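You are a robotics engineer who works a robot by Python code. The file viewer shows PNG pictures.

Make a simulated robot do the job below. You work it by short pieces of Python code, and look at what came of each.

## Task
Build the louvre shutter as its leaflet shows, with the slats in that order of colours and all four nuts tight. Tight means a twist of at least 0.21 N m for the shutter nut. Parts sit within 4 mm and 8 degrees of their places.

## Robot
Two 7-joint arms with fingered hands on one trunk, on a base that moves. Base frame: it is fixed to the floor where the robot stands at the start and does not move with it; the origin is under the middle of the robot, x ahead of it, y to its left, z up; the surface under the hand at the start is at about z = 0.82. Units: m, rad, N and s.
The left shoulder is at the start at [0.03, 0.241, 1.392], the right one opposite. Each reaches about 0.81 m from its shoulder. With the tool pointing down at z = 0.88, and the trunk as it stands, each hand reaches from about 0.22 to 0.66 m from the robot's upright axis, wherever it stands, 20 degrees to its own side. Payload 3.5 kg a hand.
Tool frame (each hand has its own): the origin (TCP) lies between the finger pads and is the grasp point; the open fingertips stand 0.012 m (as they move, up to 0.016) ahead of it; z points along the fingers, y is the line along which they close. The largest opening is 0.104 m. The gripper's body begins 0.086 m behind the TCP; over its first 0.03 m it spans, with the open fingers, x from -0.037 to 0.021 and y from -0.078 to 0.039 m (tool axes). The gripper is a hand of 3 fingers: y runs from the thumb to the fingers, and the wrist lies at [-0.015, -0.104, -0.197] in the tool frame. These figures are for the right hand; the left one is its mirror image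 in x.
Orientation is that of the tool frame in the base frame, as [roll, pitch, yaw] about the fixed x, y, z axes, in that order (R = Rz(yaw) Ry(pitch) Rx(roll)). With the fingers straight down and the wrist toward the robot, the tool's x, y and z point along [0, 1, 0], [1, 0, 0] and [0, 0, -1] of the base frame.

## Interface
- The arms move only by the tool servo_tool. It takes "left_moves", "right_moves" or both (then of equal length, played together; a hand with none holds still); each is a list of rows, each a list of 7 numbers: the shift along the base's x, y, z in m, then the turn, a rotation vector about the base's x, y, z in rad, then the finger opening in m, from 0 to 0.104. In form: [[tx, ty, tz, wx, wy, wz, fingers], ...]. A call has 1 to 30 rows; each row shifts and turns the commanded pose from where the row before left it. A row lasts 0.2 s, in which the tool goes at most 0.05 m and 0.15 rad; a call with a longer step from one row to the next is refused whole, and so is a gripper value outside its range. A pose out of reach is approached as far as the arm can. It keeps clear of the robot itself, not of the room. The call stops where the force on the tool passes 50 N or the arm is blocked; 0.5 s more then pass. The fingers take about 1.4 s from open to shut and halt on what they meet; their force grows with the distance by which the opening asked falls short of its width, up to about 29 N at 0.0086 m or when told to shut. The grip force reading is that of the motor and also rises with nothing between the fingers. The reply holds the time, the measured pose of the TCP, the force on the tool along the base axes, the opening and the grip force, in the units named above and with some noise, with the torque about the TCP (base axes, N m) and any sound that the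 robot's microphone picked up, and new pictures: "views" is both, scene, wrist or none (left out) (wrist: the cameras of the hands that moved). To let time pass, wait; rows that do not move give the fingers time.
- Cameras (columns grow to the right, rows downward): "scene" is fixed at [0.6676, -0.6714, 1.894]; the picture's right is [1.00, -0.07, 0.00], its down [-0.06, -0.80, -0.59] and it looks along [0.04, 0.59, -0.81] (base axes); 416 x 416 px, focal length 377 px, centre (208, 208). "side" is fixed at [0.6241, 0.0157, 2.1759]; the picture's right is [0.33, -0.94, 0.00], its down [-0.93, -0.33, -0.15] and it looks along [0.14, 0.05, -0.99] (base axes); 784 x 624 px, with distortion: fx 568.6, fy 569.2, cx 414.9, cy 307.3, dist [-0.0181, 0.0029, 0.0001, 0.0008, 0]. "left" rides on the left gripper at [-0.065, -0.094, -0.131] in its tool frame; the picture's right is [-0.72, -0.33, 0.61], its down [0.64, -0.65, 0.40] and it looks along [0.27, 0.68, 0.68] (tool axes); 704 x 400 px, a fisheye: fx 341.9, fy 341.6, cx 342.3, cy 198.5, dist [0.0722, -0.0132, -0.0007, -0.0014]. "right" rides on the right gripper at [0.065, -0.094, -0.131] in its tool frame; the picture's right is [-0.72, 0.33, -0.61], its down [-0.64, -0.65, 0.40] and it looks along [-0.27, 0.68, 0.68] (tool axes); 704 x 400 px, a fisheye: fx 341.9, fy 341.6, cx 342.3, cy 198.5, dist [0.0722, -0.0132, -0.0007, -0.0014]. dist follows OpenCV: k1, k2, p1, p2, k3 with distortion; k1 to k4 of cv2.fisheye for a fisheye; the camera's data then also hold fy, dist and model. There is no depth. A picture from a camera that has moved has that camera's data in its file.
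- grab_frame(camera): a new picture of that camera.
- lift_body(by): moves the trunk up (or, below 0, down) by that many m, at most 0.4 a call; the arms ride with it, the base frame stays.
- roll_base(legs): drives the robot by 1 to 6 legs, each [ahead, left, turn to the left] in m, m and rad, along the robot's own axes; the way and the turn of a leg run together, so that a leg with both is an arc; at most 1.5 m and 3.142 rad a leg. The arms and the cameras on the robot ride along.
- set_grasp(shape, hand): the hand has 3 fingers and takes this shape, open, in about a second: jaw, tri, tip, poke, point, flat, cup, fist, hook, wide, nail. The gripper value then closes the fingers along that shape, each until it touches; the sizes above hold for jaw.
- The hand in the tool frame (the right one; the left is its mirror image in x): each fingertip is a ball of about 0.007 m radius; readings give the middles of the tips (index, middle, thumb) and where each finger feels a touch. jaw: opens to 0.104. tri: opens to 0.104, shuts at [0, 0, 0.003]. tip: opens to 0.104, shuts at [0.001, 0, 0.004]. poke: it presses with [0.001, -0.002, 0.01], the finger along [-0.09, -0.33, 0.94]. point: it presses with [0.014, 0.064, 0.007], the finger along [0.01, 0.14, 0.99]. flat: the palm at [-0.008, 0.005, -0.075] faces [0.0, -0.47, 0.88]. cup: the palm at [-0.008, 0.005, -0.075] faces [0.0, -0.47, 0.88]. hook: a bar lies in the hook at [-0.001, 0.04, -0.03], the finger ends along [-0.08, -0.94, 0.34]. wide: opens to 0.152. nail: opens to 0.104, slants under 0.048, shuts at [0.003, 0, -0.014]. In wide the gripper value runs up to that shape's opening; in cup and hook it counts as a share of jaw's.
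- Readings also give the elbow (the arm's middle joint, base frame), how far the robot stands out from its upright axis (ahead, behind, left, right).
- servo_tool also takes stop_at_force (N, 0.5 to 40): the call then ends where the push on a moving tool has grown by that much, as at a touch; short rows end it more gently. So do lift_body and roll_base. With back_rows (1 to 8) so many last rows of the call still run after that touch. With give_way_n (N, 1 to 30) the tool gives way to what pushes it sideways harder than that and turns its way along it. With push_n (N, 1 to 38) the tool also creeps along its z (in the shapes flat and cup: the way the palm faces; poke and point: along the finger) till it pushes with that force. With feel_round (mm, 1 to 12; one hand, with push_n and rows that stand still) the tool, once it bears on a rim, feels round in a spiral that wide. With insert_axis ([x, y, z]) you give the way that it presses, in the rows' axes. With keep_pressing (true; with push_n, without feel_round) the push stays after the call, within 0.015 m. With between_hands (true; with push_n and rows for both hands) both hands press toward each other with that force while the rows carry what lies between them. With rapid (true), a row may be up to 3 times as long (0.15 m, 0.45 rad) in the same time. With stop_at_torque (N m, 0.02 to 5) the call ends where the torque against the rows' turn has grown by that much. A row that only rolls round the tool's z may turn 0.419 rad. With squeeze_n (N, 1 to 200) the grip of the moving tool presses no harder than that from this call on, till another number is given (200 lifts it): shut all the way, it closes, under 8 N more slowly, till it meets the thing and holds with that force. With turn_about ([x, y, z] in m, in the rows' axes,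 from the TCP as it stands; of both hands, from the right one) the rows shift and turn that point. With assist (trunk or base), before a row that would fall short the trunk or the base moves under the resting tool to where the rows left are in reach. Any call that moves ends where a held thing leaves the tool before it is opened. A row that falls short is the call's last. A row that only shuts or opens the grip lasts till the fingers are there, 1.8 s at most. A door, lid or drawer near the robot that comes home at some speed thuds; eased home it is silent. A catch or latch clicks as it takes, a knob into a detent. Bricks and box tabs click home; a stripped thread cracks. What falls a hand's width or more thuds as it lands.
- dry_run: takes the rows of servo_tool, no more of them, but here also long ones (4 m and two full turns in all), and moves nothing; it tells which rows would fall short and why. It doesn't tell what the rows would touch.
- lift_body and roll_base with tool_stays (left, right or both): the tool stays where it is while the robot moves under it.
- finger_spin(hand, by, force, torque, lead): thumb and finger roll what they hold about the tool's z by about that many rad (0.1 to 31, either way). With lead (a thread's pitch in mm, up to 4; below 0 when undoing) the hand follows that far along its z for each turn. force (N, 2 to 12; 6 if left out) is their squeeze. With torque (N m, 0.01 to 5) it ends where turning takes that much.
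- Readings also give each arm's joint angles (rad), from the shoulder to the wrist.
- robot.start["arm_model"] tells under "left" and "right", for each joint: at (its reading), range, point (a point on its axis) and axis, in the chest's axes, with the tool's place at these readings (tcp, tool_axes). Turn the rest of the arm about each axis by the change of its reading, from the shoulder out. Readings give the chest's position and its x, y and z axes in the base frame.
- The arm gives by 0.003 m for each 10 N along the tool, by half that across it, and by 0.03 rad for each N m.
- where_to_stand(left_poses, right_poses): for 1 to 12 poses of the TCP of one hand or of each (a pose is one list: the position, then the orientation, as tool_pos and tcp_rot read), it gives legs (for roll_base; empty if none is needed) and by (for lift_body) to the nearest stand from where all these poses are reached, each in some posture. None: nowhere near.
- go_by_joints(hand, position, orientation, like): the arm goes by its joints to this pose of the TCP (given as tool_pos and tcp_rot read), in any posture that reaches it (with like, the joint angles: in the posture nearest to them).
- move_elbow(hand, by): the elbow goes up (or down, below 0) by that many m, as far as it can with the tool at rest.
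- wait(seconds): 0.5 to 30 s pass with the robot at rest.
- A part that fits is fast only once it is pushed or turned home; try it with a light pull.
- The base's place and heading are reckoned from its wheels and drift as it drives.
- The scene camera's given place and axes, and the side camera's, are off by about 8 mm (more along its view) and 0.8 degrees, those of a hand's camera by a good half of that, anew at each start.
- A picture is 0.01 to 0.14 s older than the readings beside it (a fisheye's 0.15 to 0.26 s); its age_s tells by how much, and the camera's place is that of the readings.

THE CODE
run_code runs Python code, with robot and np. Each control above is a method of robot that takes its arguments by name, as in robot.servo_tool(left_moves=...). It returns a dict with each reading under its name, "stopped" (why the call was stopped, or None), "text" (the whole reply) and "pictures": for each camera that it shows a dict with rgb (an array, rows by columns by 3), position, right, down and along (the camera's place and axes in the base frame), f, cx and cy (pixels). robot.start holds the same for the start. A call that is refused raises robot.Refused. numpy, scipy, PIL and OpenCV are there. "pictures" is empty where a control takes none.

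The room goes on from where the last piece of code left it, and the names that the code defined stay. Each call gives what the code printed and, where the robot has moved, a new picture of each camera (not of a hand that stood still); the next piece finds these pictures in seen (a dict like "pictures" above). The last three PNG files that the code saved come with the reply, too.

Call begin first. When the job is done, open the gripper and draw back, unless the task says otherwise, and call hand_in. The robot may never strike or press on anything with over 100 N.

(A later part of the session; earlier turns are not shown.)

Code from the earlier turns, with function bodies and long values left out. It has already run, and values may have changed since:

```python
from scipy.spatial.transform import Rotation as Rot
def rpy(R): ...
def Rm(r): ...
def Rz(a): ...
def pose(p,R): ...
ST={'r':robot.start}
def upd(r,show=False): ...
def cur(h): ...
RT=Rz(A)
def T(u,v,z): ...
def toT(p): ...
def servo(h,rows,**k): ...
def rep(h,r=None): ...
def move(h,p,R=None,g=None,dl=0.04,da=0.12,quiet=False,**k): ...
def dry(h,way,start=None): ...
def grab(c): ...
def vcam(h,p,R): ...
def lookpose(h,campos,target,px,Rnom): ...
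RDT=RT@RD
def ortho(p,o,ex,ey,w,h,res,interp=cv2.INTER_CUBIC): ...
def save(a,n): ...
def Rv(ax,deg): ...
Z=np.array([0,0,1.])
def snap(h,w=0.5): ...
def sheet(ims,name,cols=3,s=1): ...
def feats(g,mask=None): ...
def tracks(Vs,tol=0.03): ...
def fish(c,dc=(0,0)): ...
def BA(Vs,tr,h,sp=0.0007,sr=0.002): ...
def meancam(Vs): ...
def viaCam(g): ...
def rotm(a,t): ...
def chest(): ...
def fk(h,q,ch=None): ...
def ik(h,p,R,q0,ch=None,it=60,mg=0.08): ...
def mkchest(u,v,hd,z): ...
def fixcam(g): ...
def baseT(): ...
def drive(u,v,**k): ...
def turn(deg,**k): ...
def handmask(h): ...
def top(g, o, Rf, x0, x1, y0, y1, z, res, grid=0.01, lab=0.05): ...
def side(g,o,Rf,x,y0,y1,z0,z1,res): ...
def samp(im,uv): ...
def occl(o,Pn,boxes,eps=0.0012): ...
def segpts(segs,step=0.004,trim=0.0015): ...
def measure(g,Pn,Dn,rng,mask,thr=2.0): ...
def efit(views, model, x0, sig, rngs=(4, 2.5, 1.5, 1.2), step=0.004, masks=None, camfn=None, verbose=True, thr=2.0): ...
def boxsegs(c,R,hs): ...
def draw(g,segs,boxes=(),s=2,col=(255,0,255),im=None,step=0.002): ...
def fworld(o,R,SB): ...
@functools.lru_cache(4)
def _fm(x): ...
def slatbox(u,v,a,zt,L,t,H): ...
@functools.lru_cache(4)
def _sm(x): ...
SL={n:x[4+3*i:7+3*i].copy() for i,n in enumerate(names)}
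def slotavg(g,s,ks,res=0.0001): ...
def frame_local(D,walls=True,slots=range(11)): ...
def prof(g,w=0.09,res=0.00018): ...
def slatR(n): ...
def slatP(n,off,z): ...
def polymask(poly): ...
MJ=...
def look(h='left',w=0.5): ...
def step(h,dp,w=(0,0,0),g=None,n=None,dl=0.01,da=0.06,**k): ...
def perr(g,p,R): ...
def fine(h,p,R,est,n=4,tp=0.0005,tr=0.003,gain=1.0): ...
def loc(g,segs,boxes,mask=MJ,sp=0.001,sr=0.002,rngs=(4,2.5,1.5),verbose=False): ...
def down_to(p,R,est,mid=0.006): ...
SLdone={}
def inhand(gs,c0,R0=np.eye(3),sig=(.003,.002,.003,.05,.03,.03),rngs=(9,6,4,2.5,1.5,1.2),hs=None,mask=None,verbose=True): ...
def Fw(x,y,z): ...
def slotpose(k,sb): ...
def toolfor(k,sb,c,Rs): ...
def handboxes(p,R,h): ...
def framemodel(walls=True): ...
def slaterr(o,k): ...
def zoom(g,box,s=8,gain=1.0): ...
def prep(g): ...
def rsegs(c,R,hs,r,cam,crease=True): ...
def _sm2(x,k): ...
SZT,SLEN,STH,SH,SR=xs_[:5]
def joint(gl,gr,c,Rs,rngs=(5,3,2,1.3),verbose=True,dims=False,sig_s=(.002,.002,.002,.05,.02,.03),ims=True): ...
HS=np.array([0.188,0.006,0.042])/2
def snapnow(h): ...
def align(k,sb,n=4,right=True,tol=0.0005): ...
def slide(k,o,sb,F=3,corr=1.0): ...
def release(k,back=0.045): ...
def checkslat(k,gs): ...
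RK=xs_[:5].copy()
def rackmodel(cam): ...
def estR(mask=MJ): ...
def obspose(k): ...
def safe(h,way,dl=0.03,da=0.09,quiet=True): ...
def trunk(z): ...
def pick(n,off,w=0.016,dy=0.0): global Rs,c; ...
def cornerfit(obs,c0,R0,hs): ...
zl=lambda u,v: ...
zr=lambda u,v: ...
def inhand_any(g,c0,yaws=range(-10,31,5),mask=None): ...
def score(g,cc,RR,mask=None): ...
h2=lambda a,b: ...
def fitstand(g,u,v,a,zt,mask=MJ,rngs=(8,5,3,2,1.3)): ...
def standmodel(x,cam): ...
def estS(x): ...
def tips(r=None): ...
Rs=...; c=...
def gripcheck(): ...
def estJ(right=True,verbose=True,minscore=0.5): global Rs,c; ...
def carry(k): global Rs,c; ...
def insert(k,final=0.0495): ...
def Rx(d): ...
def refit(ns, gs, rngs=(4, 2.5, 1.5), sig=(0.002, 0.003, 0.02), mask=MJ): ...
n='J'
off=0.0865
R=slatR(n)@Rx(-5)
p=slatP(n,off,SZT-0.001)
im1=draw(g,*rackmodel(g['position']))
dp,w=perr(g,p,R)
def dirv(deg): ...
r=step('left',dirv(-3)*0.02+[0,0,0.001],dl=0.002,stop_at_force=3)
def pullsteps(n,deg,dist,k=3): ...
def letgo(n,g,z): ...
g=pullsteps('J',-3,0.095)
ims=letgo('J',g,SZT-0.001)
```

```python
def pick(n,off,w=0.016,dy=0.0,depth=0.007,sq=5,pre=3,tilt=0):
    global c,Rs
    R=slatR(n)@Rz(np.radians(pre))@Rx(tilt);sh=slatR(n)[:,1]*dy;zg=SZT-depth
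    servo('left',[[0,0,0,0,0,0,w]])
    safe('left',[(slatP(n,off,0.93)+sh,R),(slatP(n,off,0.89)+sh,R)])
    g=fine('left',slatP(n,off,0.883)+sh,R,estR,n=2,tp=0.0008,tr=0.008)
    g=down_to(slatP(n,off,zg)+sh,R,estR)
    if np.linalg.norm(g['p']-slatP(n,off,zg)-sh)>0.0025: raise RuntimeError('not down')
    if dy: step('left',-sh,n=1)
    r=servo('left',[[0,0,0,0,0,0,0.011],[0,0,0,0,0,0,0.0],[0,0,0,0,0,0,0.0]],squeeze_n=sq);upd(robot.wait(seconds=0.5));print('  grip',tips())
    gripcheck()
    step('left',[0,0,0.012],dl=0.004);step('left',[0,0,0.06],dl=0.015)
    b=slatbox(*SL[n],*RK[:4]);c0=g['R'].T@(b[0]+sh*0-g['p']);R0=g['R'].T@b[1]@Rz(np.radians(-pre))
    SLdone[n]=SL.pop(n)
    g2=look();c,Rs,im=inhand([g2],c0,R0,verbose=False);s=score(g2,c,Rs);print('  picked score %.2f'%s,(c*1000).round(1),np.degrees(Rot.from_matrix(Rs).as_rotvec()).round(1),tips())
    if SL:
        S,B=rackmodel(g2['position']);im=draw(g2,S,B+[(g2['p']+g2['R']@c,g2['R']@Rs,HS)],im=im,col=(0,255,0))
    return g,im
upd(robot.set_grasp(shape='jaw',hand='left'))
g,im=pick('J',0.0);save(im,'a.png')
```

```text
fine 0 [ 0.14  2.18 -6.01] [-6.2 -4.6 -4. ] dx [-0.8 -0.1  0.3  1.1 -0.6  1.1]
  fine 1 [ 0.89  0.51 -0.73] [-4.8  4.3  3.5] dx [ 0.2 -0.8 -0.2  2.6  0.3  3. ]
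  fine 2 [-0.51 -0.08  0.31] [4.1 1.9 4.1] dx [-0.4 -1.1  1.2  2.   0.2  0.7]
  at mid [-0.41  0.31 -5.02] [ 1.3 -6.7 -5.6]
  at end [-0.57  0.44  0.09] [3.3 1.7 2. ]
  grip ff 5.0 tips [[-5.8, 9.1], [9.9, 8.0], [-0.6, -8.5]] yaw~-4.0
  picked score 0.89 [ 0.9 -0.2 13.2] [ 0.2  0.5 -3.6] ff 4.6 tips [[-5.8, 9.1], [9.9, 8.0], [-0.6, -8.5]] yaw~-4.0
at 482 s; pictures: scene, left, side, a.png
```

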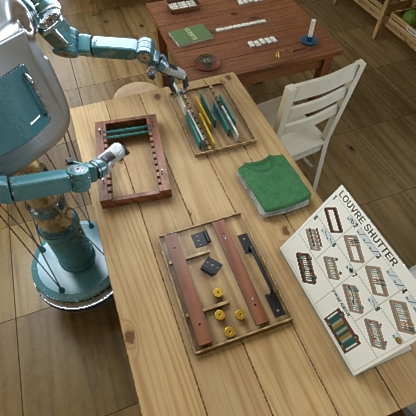

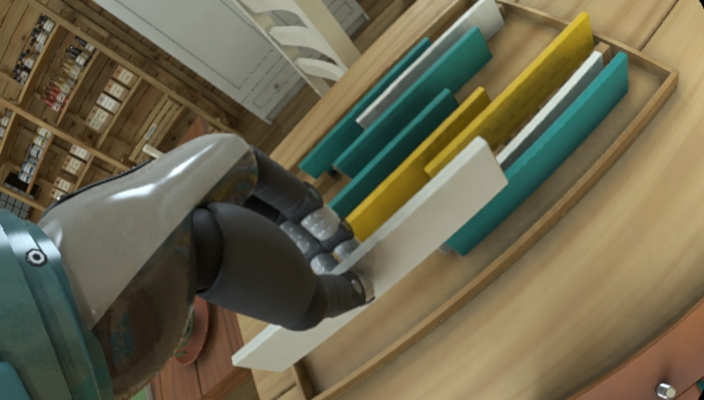

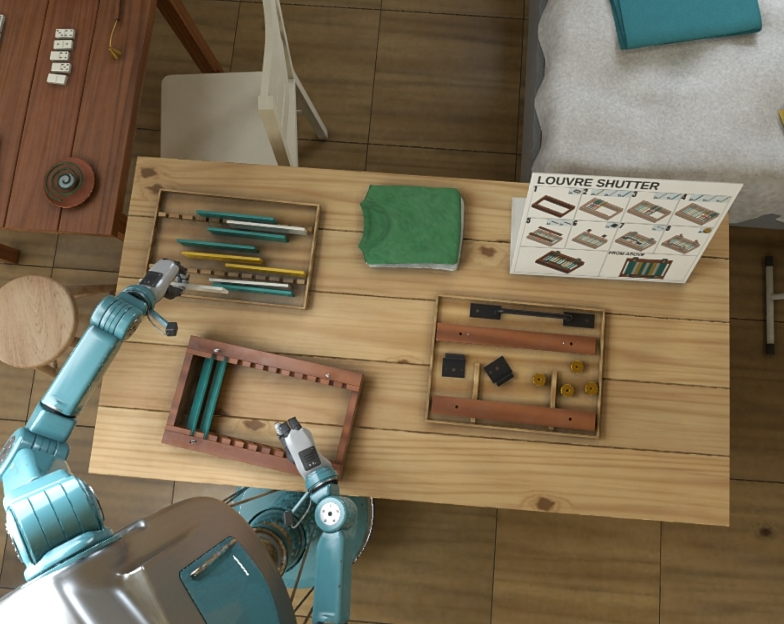

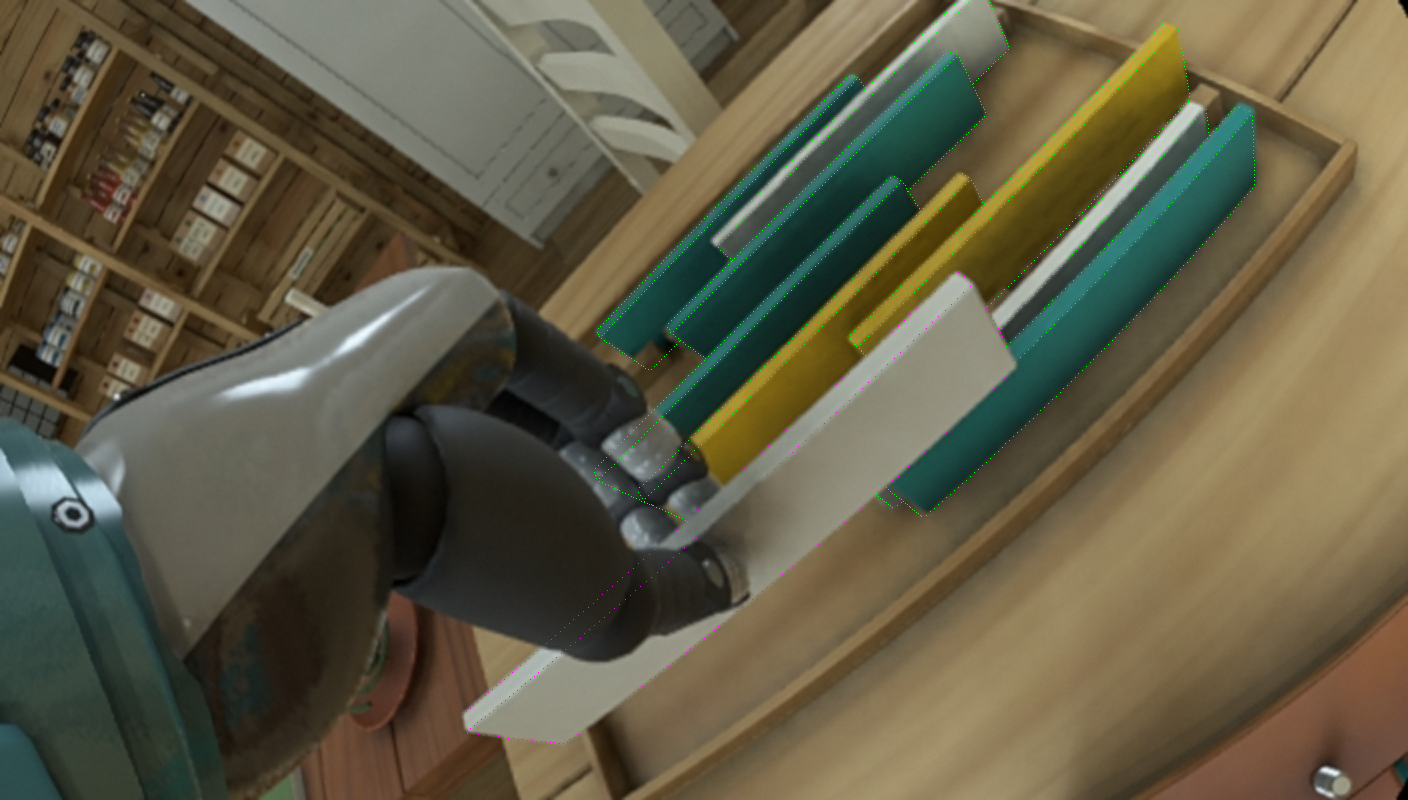

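```python
def place(k,final=0.0495,obs=None):
    step('left',[0,0,0.03],dl=0.02)
    safe('right',[obs or obspose(k)])
    carry(k);o,ok=insert(k,final);print('inserted',ok)
    if ok: release(k);ims=checkslat(k,[look(),look('right')]);sheet(ims,'a.png',1,0.6)
    else: sheet(o['ims'],'a.png',1);raise RuntimeError('not in')
place(2)
```

```text
carry score 0.96 [ 0.5  0.3 13.4] [ 1.   0.6 -3.4]
  slot 2: x -0.52  n(near,far) 0.58 0.54  s -39.9 -39.0  roll 1.1
  slot 2: x -0.18  n(near,far) -0.75 -0.41  s -14.7 -13.7  roll 0.1
  inhand [ 0.4  0.1 13.8] [ 2.   0.4 -3.2] NOT CONVERGED
  slot 2: x -0.21  n(near,far) -0.70 -0.40  s -14.7 -13.8  roll 0.1
  slot 2: x 0.64  n(near,far) -1.03 -0.45  s -5.1 -6.2  roll -0.0
  slot 2: x -0.24  n(near,far) 0.60 -0.07  s -5.6 -5.8  roll -0.1
  slot 2: x -0.16  n(near,far) -0.18 -0.80  s -6.2 -6.3  roll 0.0
  slot 2: x -0.46  n(near,far) -0.64 -0.31  s -6.7 -5.8  roll 0.1
  slot 2: x 0.16  n(near,far) -0.75 -0.18  s -5.5 -6.7  roll -0.0
  inhand [ 0.4  0.1 13.8] [ 2.   0.4 -3.2] NOT CONVERGED
  slot 2: x 0.16  n(near,far) -0.75 -0.18  s -5.5 -6.7  roll -0.0
  slot 2: x 0.12  n(near,far) -0.27 -0.41  s 9.8 7.8  roll 0.4
   F [0.2 0.4 0.2] inhand [ 0.4 -0.1 13.6] [ 2.4  0.9 -3.1] dL [ 0.5  0.1 -0.2 -4.   1.4 -1.3]
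  slot 2: x -0.56  n(near,far) -0.34 -0.38  s 25.6 27.3  roll 0.4
   F [-0.2 -0.6  0.3] inhand [ 0.3 -0.6 13.4] [ 2.8  0.5 -3. ] dL [ 0.2  0.9 -0.5 -3.3  0.7 -0.2]
STOPPED: stopped in row 12 (left hand): the force on the tool changed by as much as was asked; the commanded pose now lies on the row's line, as far along as the tool got
   s 46.8 F [ 0.2 -2.5 -1.5]
inserted True
  slat 2 depth 46.9 tilt -0.40 deg x -0.0
at 513 s; pictures: scene, right, left, side, a.png
```

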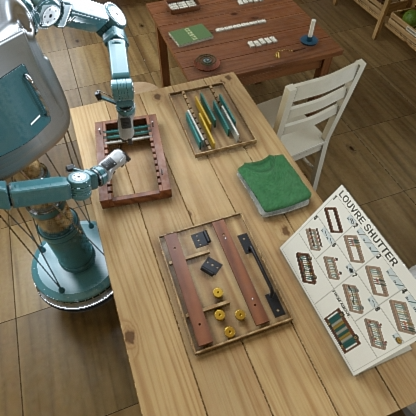

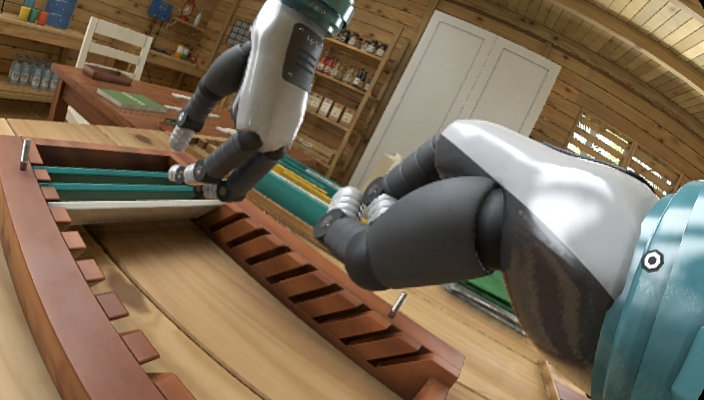

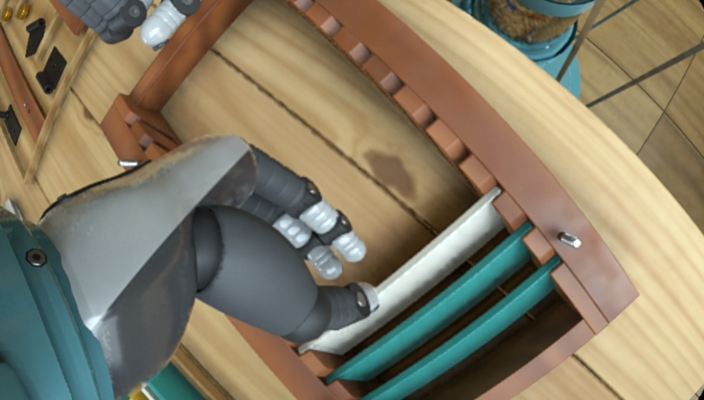

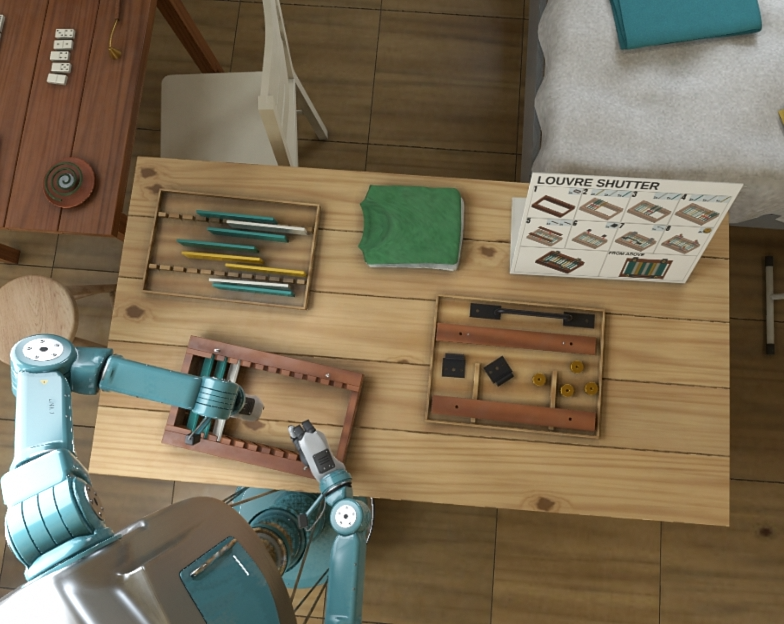

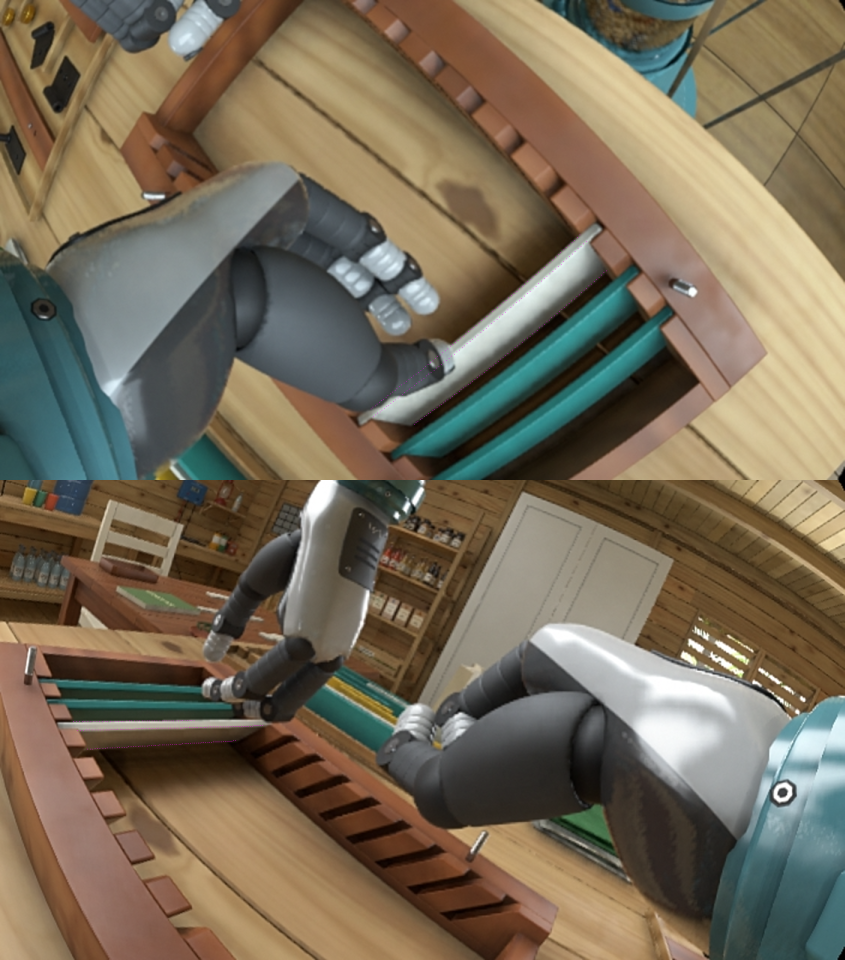

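```python
def torack(v=0.3):
    p,R=cur('left');safe('left',[(p+[0.04,0,0.06],R),(T(0.74,min(0.3,toT(p)[1]+0.04),1.0),Rv(Z,-55)@RDT),(T(0.82,v,0.97),RDT)])
torack(0.26)
g=look();ims=refit(['G','H','I','F'],[g])
g,im=pick('G',-0.014,w=0.014,depth=0.0055,dy=0.0005);save(im,'a.png')
```

```text
efit n 657 med px 0.14 inl 0.93
   G [865.1 234.3] -2.37 moved [ 0.4 -0.2]
   H [829.5 267.9] -0.83 moved [ 0.2 -0.1]
   I [815.4 259.6] -2.32 moved [-0.  -2.4]
   F [889.  341.7] -1.51 moved [0.3 0.1]
  fine 0 [ 0.62 -2.08 -5.91] [-4.2 -1.1 -3.2] dx [0.  0.  0.2 1.1 5.8 2.1]
  fine 1 [-0.33  0.01 -0.91] [ 4.8 -4.1  6. ] dx [ 0.2 -0.   0.2 -0.1  5.   2.1]
  fine 2 [0.11 0.73 0.28] [-3.4 -0.9 -3.5] dx [-0.4 -0.1  0.1  0.6  4.9  2.8]
  at mid [-0.96 -0.06 -6.65] [-4.1 -0.8 -3.2]
  at end [0.71 0.48 0.85] [ 6.5 -4.   7.9]
  grip ff 5.2 tips [[-5.7, 8.0], [11.6, 7.9], [-0.5, -10.9]] yaw~-0.3
  picked score 0.32 [15.7 -6.9  2.5] [-6.3 -5.7 -1.5] ff 5.0 tips [[-5.6, 6.5], [11.6, 7.9], [-0.5, -10.9]] yaw~4.7
at 533 s; pictures: scene, left, side, a.png
```

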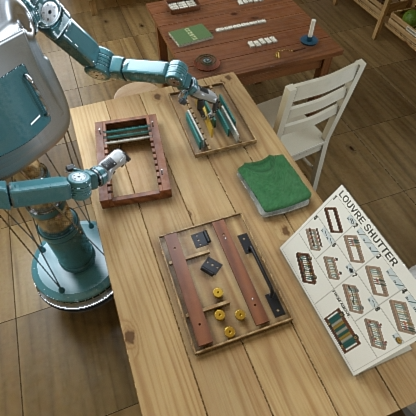

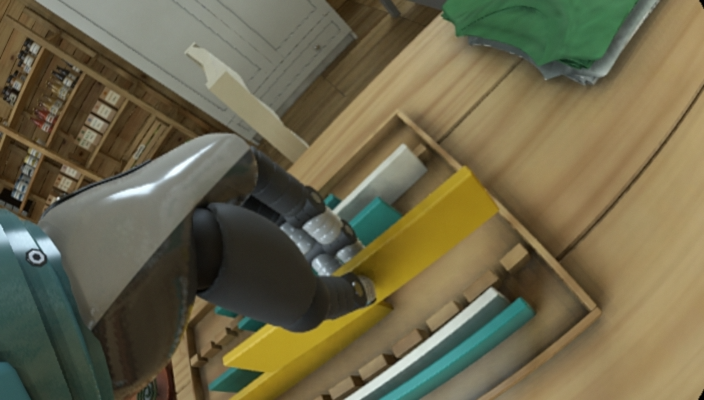

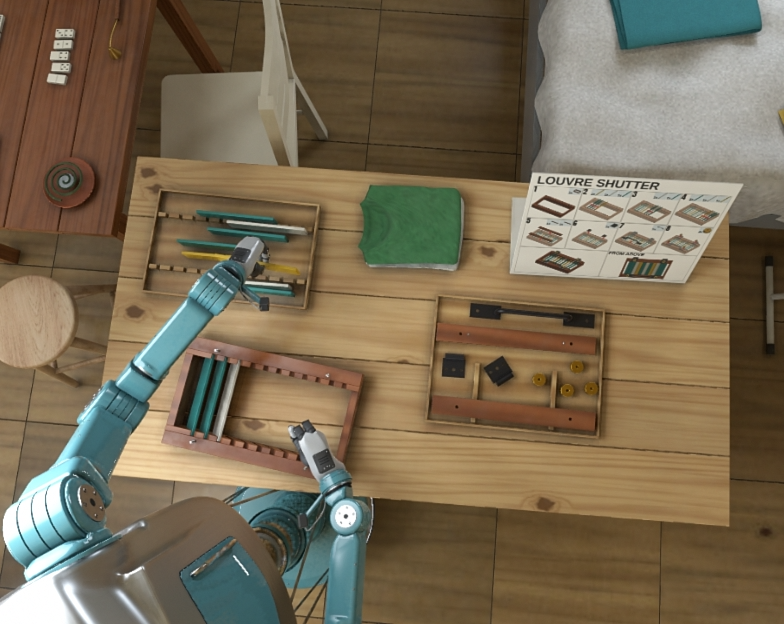

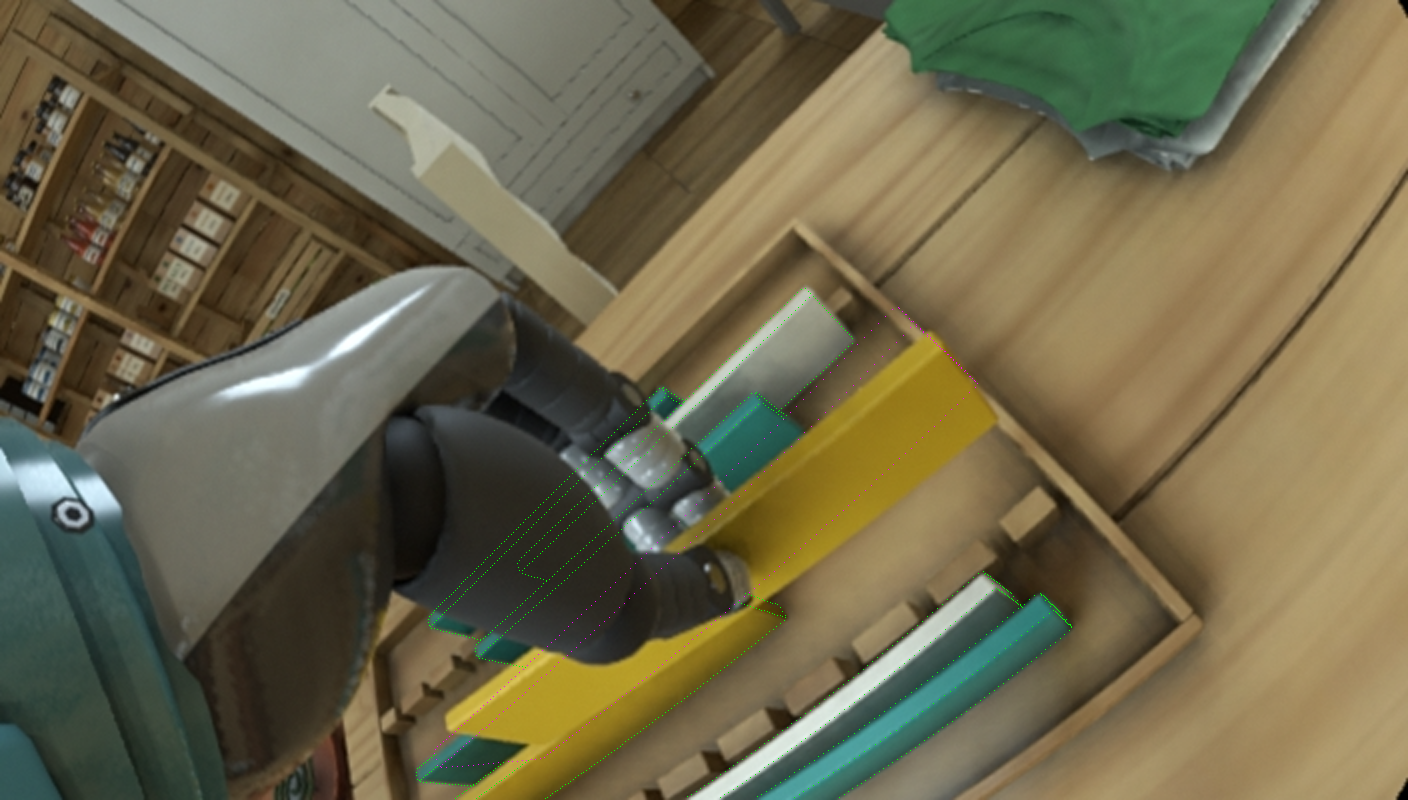

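```python
def inhand_multi(g,c0):
    best=None
    for y in (-3,0,3,-6,6,-9,9):
        for pt in (0,-3,3):
            R0=Rz(np.radians(y))@Rv([0,1,0],pt);cc=R0@(c0-[0,0,0.003])+[0,0,0.003]
            cc,RR,im=inhand([g],cc,R0,verbose=False,rngs=(7,4,2.5,1.5));s=score(g,cc,RR)
            if best is None or s>best[0]: best=(s,cc,RR,im)
            if s>0.85: return best
    return best
g=look();s,c,Rs,im=inhand_multi(g,np.array([0.014,-0.0005,0.0155]));print(s,c*1000,np.degrees(Rot.from_matrix(Rs).as_rotvec()))
import inspect
def pick(n,off,w=0.016,dy=0.0,depth=0.007,sq=5,pre=1.5,tilt=0):
    global c,Rs
    R=slatR(n)@Rz(np.radians(pre))@Rx(tilt);sh=slatR(n)[:,1]*dy;zg=SZT-depth
    servo('left',[[0,0,0,0,0,0,w]])
    safe('left',[(slatP(n,off,0.93)+sh,R),(slatP(n,off,0.89)+sh,R)])
    g=fine('left',slatP(n,off,0.883)+sh,R,estR,n=2,tp=0.0008,tr=0.008)
    g=down_to(slatP(n,off,zg)+sh,R,estR)
    if np.linalg.norm(g['p']-slatP(n,off,zg)-sh)>0.0025: raise RuntimeError('not down')
    if abs(dy)>0.0009: step('left',-sh,n=1)
    r=servo('left',[[0,0,0,0,0,0,0.011],[0,0,0,0,0,0,0.0],[0,0,0,0,0,0,0.0]],squeeze_n=sq);upd(robot.wait(seconds=0.5));print('  grip',tips())
    gripcheck()
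    step('left',[0,0,0.012],dl=0.004);step('left',[0,0,0.06],dl=0.015)
    SLdone[n]=SL.pop(n)
    g2=look();s,c,Rs,im=inhand_multi(g2,np.array([-off,-0.0005,0.021-depth]));print('  picked score %.2f'%s,(c*1000).round(1),np.degrees(Rot.from_matrix(Rs).as_rotvec()).round(1),tips())
    if SL:
        S,B=rackmodel(g2['position']);im=draw(g2,S,B+[(g2['p']+g2['R']@c,g2['R']@Rs,HS)],im=im,col=(0,255,0))
    if s<0.6: save(im,'a.png');raise RuntimeError('poor fit')
    return g,im
def carry(k):
    global c,Rs
    p,R=toolfor(k,-0.04,c,Rs)
    safe('left',[(T(0.74,min(0.30,toT(p)[1]+0.03),1.0),Rv(Z,-60)@RDT)]);gripcheck()
    safe('left',[(p+[0.03,0,0.05],R)]);gripcheck()
    g=look();c2,R2,im=inhand([g],c,Rs,verbose=False);s=score(g,c2,R2)
    if s<0.8: s,c2,R2,im=inhand_multi(g,c*[1,0,1])
    c,Rs=c2,R2;print('  carry score %.2f'%s,(c*1000).round(1),np.degrees(Rot.from_matrix(Rs).as_rotvec()).round(1))
    if s<0.6: save(im,'a.png');raise RuntimeError('poor fit')
    safe('left',[toolfor(k,-0.04,c,Rs)]);gripcheck()
if s>0.7: place(3)
else: save(im,'a.png')
```

```text
0.8614457831325302 [15.2595 -5.9249  7.655 ] [-0.2549 -0.9196  0.9482]
  carry score 0.51 [14.3  0.9 14.6] [ 3.2 -3.   1.5]
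Traceback (most recent call last):
  File "code67", line 41, in <module>
    if s>0.7: place(3)
              ~~~~~^^^
  File "code65", line 5, in place
    carry(k);o,ok=insert(k,final);print('inserted',ok)
    ~~~~~^^^
  File "code67", line 39, in carry
    if s<0.6: save(im,'a.png');raise RuntimeError('poor fit')
                               ^^^^^^^^^^^^^^^^^^^^^^^^^^^^^^
RuntimeError: poor fit
at 541 s; pictures: scene, right, left, side, a.png
```

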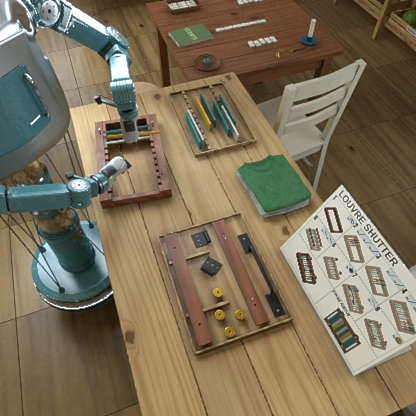

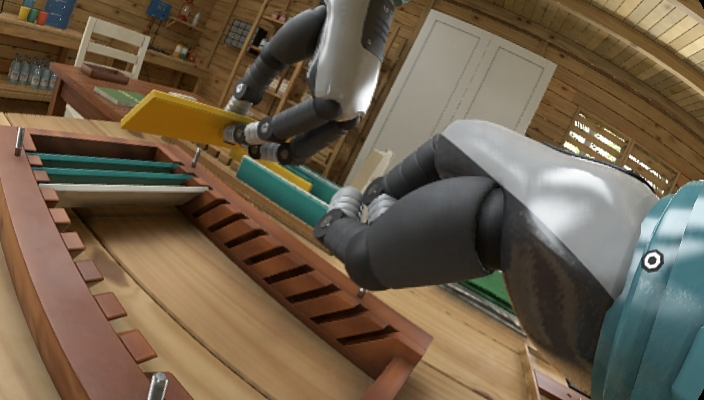

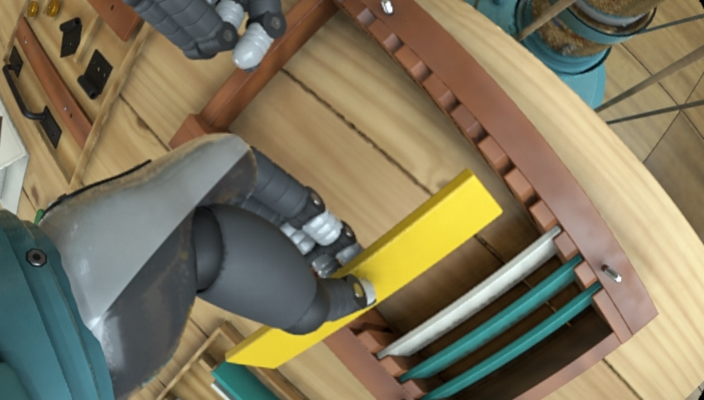

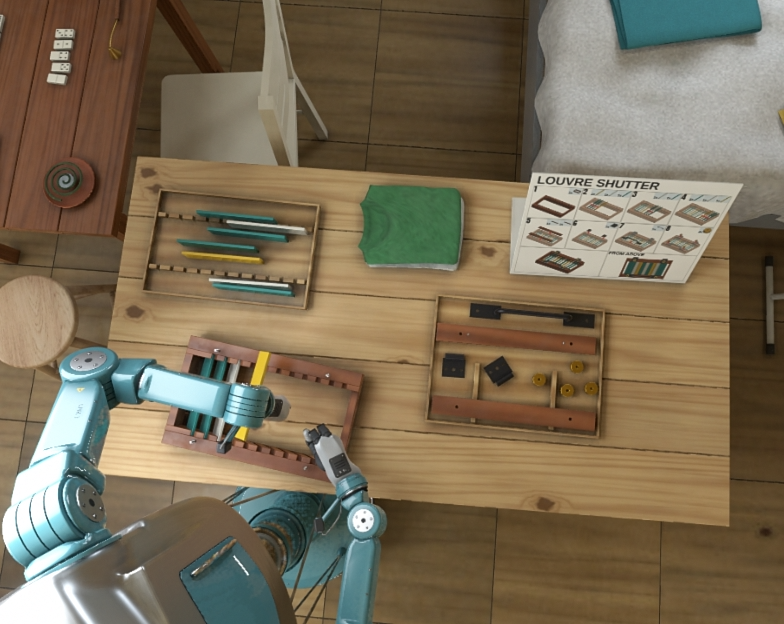

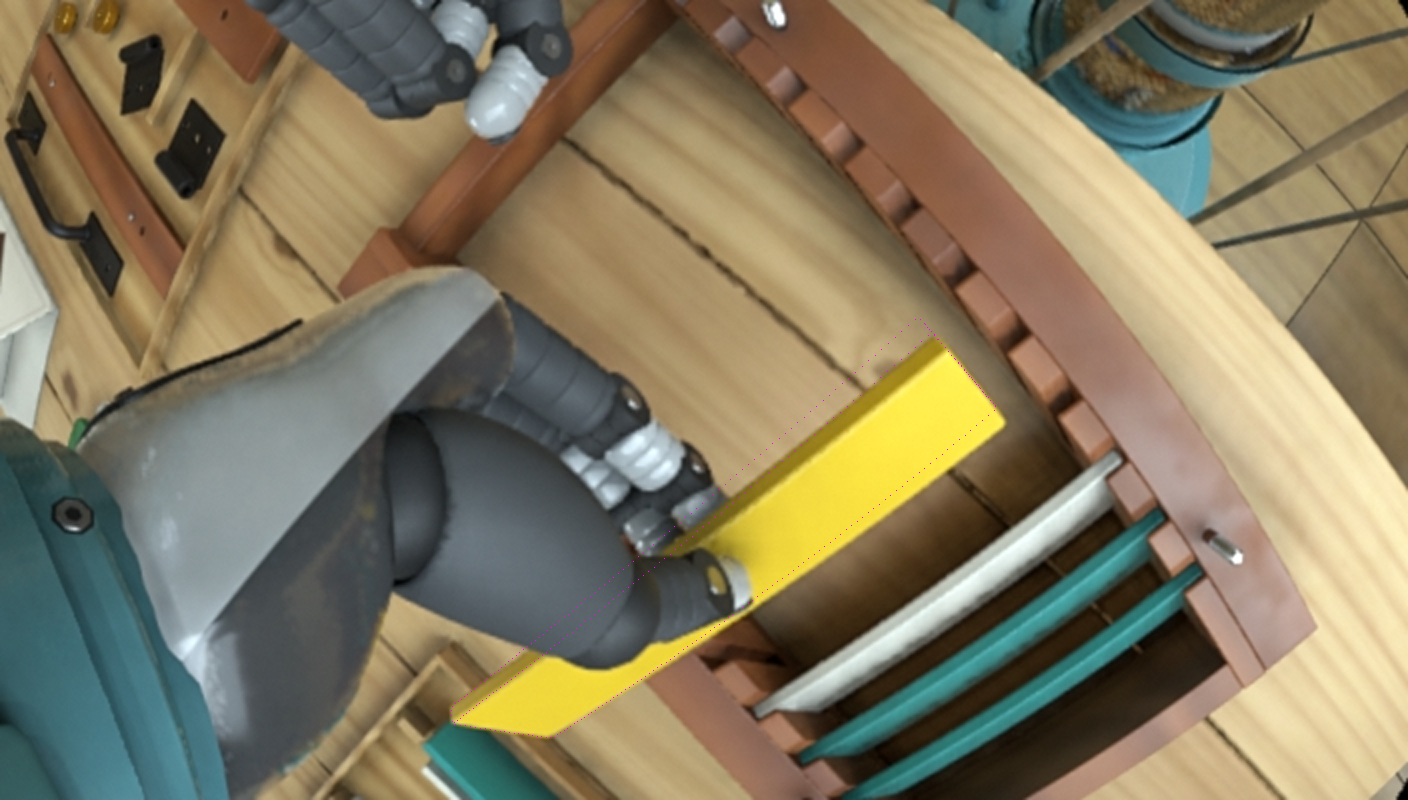

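```python
gl=look();gr=look('right');print(tips(),ST['r']['left_touch'])
obs=[(gl,(-1,1,-1),h2(937,337)),(gl,(-1,-1,1),h2(1006,424)),(gl,(1,-1,-1),h2(452,722)),(gl,(1,-1,1),h2(549,738)),(gl,(1,1,-1),h2(450,708)),(gr,(-1,-1,-1),np.array([153,90.])),(gr,(-1,1,1),np.array([122,128.]))]
cw,Rw=cornerfit(obs,gl['p']+gl['R']@[0.014,0,0.015],gl['R'],HS)
c=gl['R'].T@(cw-gl['p']);Rs=gl['R'].T@Rw;print(c*1000,np.degrees(Rot.from_matrix(Rs).as_rotvec()))
o=joint(gl,gr,c,Rs);print(score(gl,o['c'],o['Rs']));o2=joint(gl,gr,c,Rs,dims=True);c,Rs=o['c'],o['Rs'];inhand([gl],c,Rs,rngs=(3,2,1.3))
sheet(o['ims'],'a.png',1)
```

```text
ff 5.0 tips [[-5.1, 6.1], [11.6, 7.9], [0.3, -11.0]] yaw~6.2 [[-0.0063, 0.0008, 0.0045], [0.011, 0.0023, 0.0043], [0.0006, -0.0051, 0.0031]]
res [-1.  -0.3  0.2  0.9 -0.4  0.9  0.3 -0.4 -0.2 -0.4  0.4 -0.8 -2.   0.8]
[14.8022 -1.3446 16.02  ] [ 2.2335 -1.9079  2.9253]
efit n 1681 med px 0.22 inl 0.85
  inhand c [14.27 -1.44 14.66] rot [ 2.84 -2.27  3.77] sd [0.04 0.05 0.09 1.26 1.07 0.62] dL [ 0.8 -0.3 -0.  -1.4  3.2  0.3] dR [ 0.8 -1.1 -0.7  1.9  3.1  1.1] 
0.9827586206896551
efit n 1686 med px 0.19 inl 0.86
  inhand c [14.71 -1.23 15.25] rot [ 2.35 -2.38  3.81] sd [0.17 0.08 0.13 1.27 1.31 0.83] dL [ 0.8 -0.3 -0.  -1.2  2.9  0.3] dR [ 0.8 -1.1 -0.7  1.8  3.2  1.2] ('dims', array([188.69,   5.21,  42.69]), np.float64(-0.00019689626051927044))
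efit n 257 med px 0.17 inl 0.84
  inhand c [14.33 -1.04 15.19] rot deg [ 2.71 -2.16  3.71] sd [0.03 0.14 0.24 1.58 2.15 1.23]
at 542 s; pictures: scene, side, a.png
```

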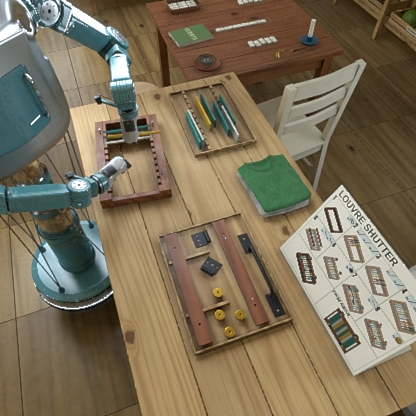

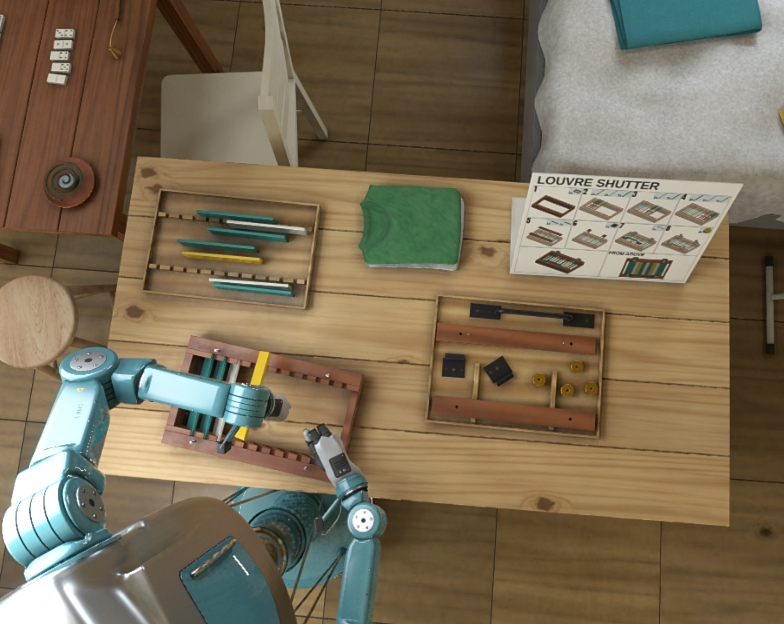

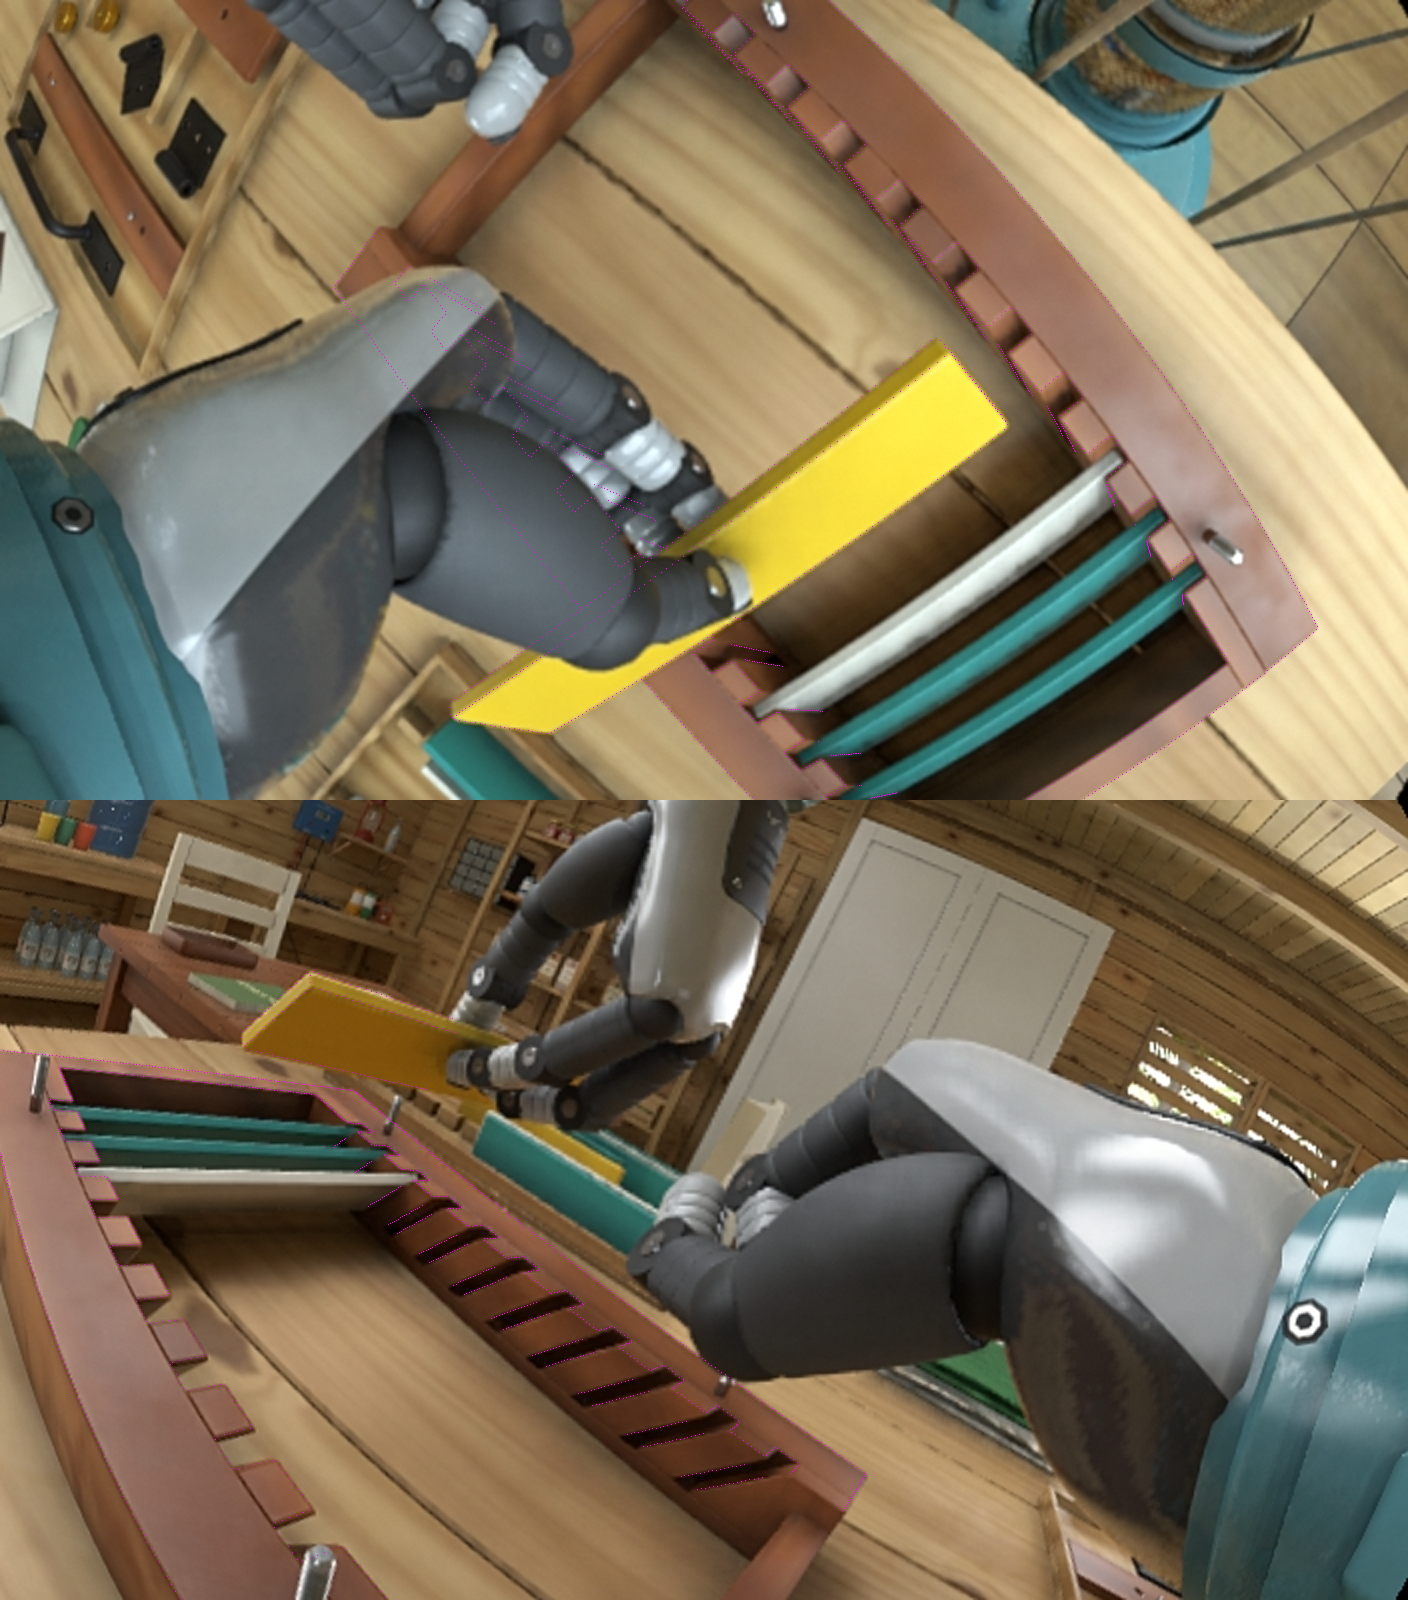

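```python
GRIP0=np.array([0.014,-0.001,0.0155])
def inhand_multi(g,c0=None):
    c0=GRIP0 if c0 is None else c0
    t=np.array(ST['r']['left_fingertips']);y0=(t[0,1]*0.65+t[1,1]*0.35+t[2,1])/2;yw=np.degrees(np.arctan2(t[1,1]-t[0,1],t[1,0]-t[0,0]))
    best=None
    for y in (yw*0.8,yw*0.8-2.5,yw*0.8+2.5,yw-5,yw+5):
        for pt in (0,-2.5,2.5):
            R0=Rz(np.radians(y))@Rv([0,1,0],pt)@Rx(1.5);cc=R0@np.array([c0[0],0,c0[2]-0.003])+[0,y0,0.003]
            cc,RR,im=inhand([g],cc,R0,verbose=False,rngs=(7,4,2.5,1.5),sig=(.002,.0007,.001,.04,.03,.03));s=score(g,cc,RR)
            if abs(cc[2]-c0[2])>0.0045 or abs(cc[1])>0.005: s*=0.5
            if best is None or s>best[0]: best=(s,cc,RR,im)
            if s>0.85: return best
    return best
_pick=pick
def pick(n,off,depth=0.007,**k):
    global GRIP0
    GRIP0=np.array([-off,-0.0005,0.021-depth]);return _pick(n,off,depth=depth,**k)
def carry(k):
    global c,Rs
    p,R=toolfor(k,-0.04,c,Rs)
    safe('left',[(T(0.74,min(0.30,toT(p)[1]+0.03),1.0),Rv(Z,-60)@RDT)]);gripcheck()
    safe('left',[(p+[0.03,0,0.05],R)]);gripcheck()
    g=look();s,c,Rs,im=inhand_multi(g);print('  carry score %.2f'%s,(c*1000).round(1),np.degrees(Rot.from_matrix(Rs).as_rotvec()).round(1))
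    if s<0.6: save(im,'a.png');raise RuntimeError('poor fit')
    safe('left',[toolfor(k,-0.04,c,Rs)]);gripcheck()
print(inhand_multi(gl)[:2])
safe('left',[toolfor(3,-0.04,c,Rs)]);o,ok=insert(3);print(ok)
if ok: release(3);ims=checkslat(3,[look(),look('right')]);sheet(ims,'a.png',1,0.6)
else: sheet(o['ims'],'a.png',1)
```

```text
(np.float64(0.9827586206896551), array([ 0.0143, -0.001 ,  0.0154]))
move left err 0.0041 0.004 left T [0.5251 0.2014 0.9215] rpy [-2.497 -0.072  0.14 ] F [ 0.6  0.7 -0.3] w 0.0028 ff 5.5 q [-0.14, 0.771, -0.515, 2.196, 0.469, -1.595, 0.07]
  slot 3: x -1.46  n(near,far) 4.30 1.05  s -41.9 -41.5  roll -0.3
  slot 3: x 1.47  n(near,far) -2.90 -2.80  s -13.9 -14.5  roll 0.4
  inhand [14.  -1.5 14.9] [ 3.  -2.3  2.8] NOT CONVERGED
  slot 3: x 1.36  n(near,far) -2.95 -2.84  s -13.8 -14.4  roll 0.4
  slot 3: x -0.39  n(near,far) 0.35 -0.59  s -5.1 -4.3  roll -0.1
  inhand [14.  -1.5 15. ] [ 3.1 -2.3  2.8] ok
  slot 3: x -0.39  n(near,far) 0.35 -0.59  s -5.1 -4.3  roll -0.1
  slot 3: x -0.66  n(near,far) -0.05 0.09  s 7.7 7.9  roll 1.2
   F [ 0.1 -0.1  0.2] inhand [14.  -2.1 14.6] [ 4.3 -2.5  2.9] dL [ 0.  -0.7  0.1 -1.9 -2.6 -1.5]
  slot 3: x -0.03  n(near,far) -0.19 -0.18  s 27.6 28.8  roll 0.4
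   F [ 0.1 -1.9 -0.2] inhand [13.8 -1.9 15.2] [ 4.1 -2.6  2.6] dL [ 0.1  0.2 -0.1 -2.9  1.8 -1.9]
   s 48.2 F [-0.5 -2.9 -3. ]
True
  slat 3 depth 47.6 tilt -0.73 deg x -0.0
at 561 s; pictures: scene, left, side, a.png
```

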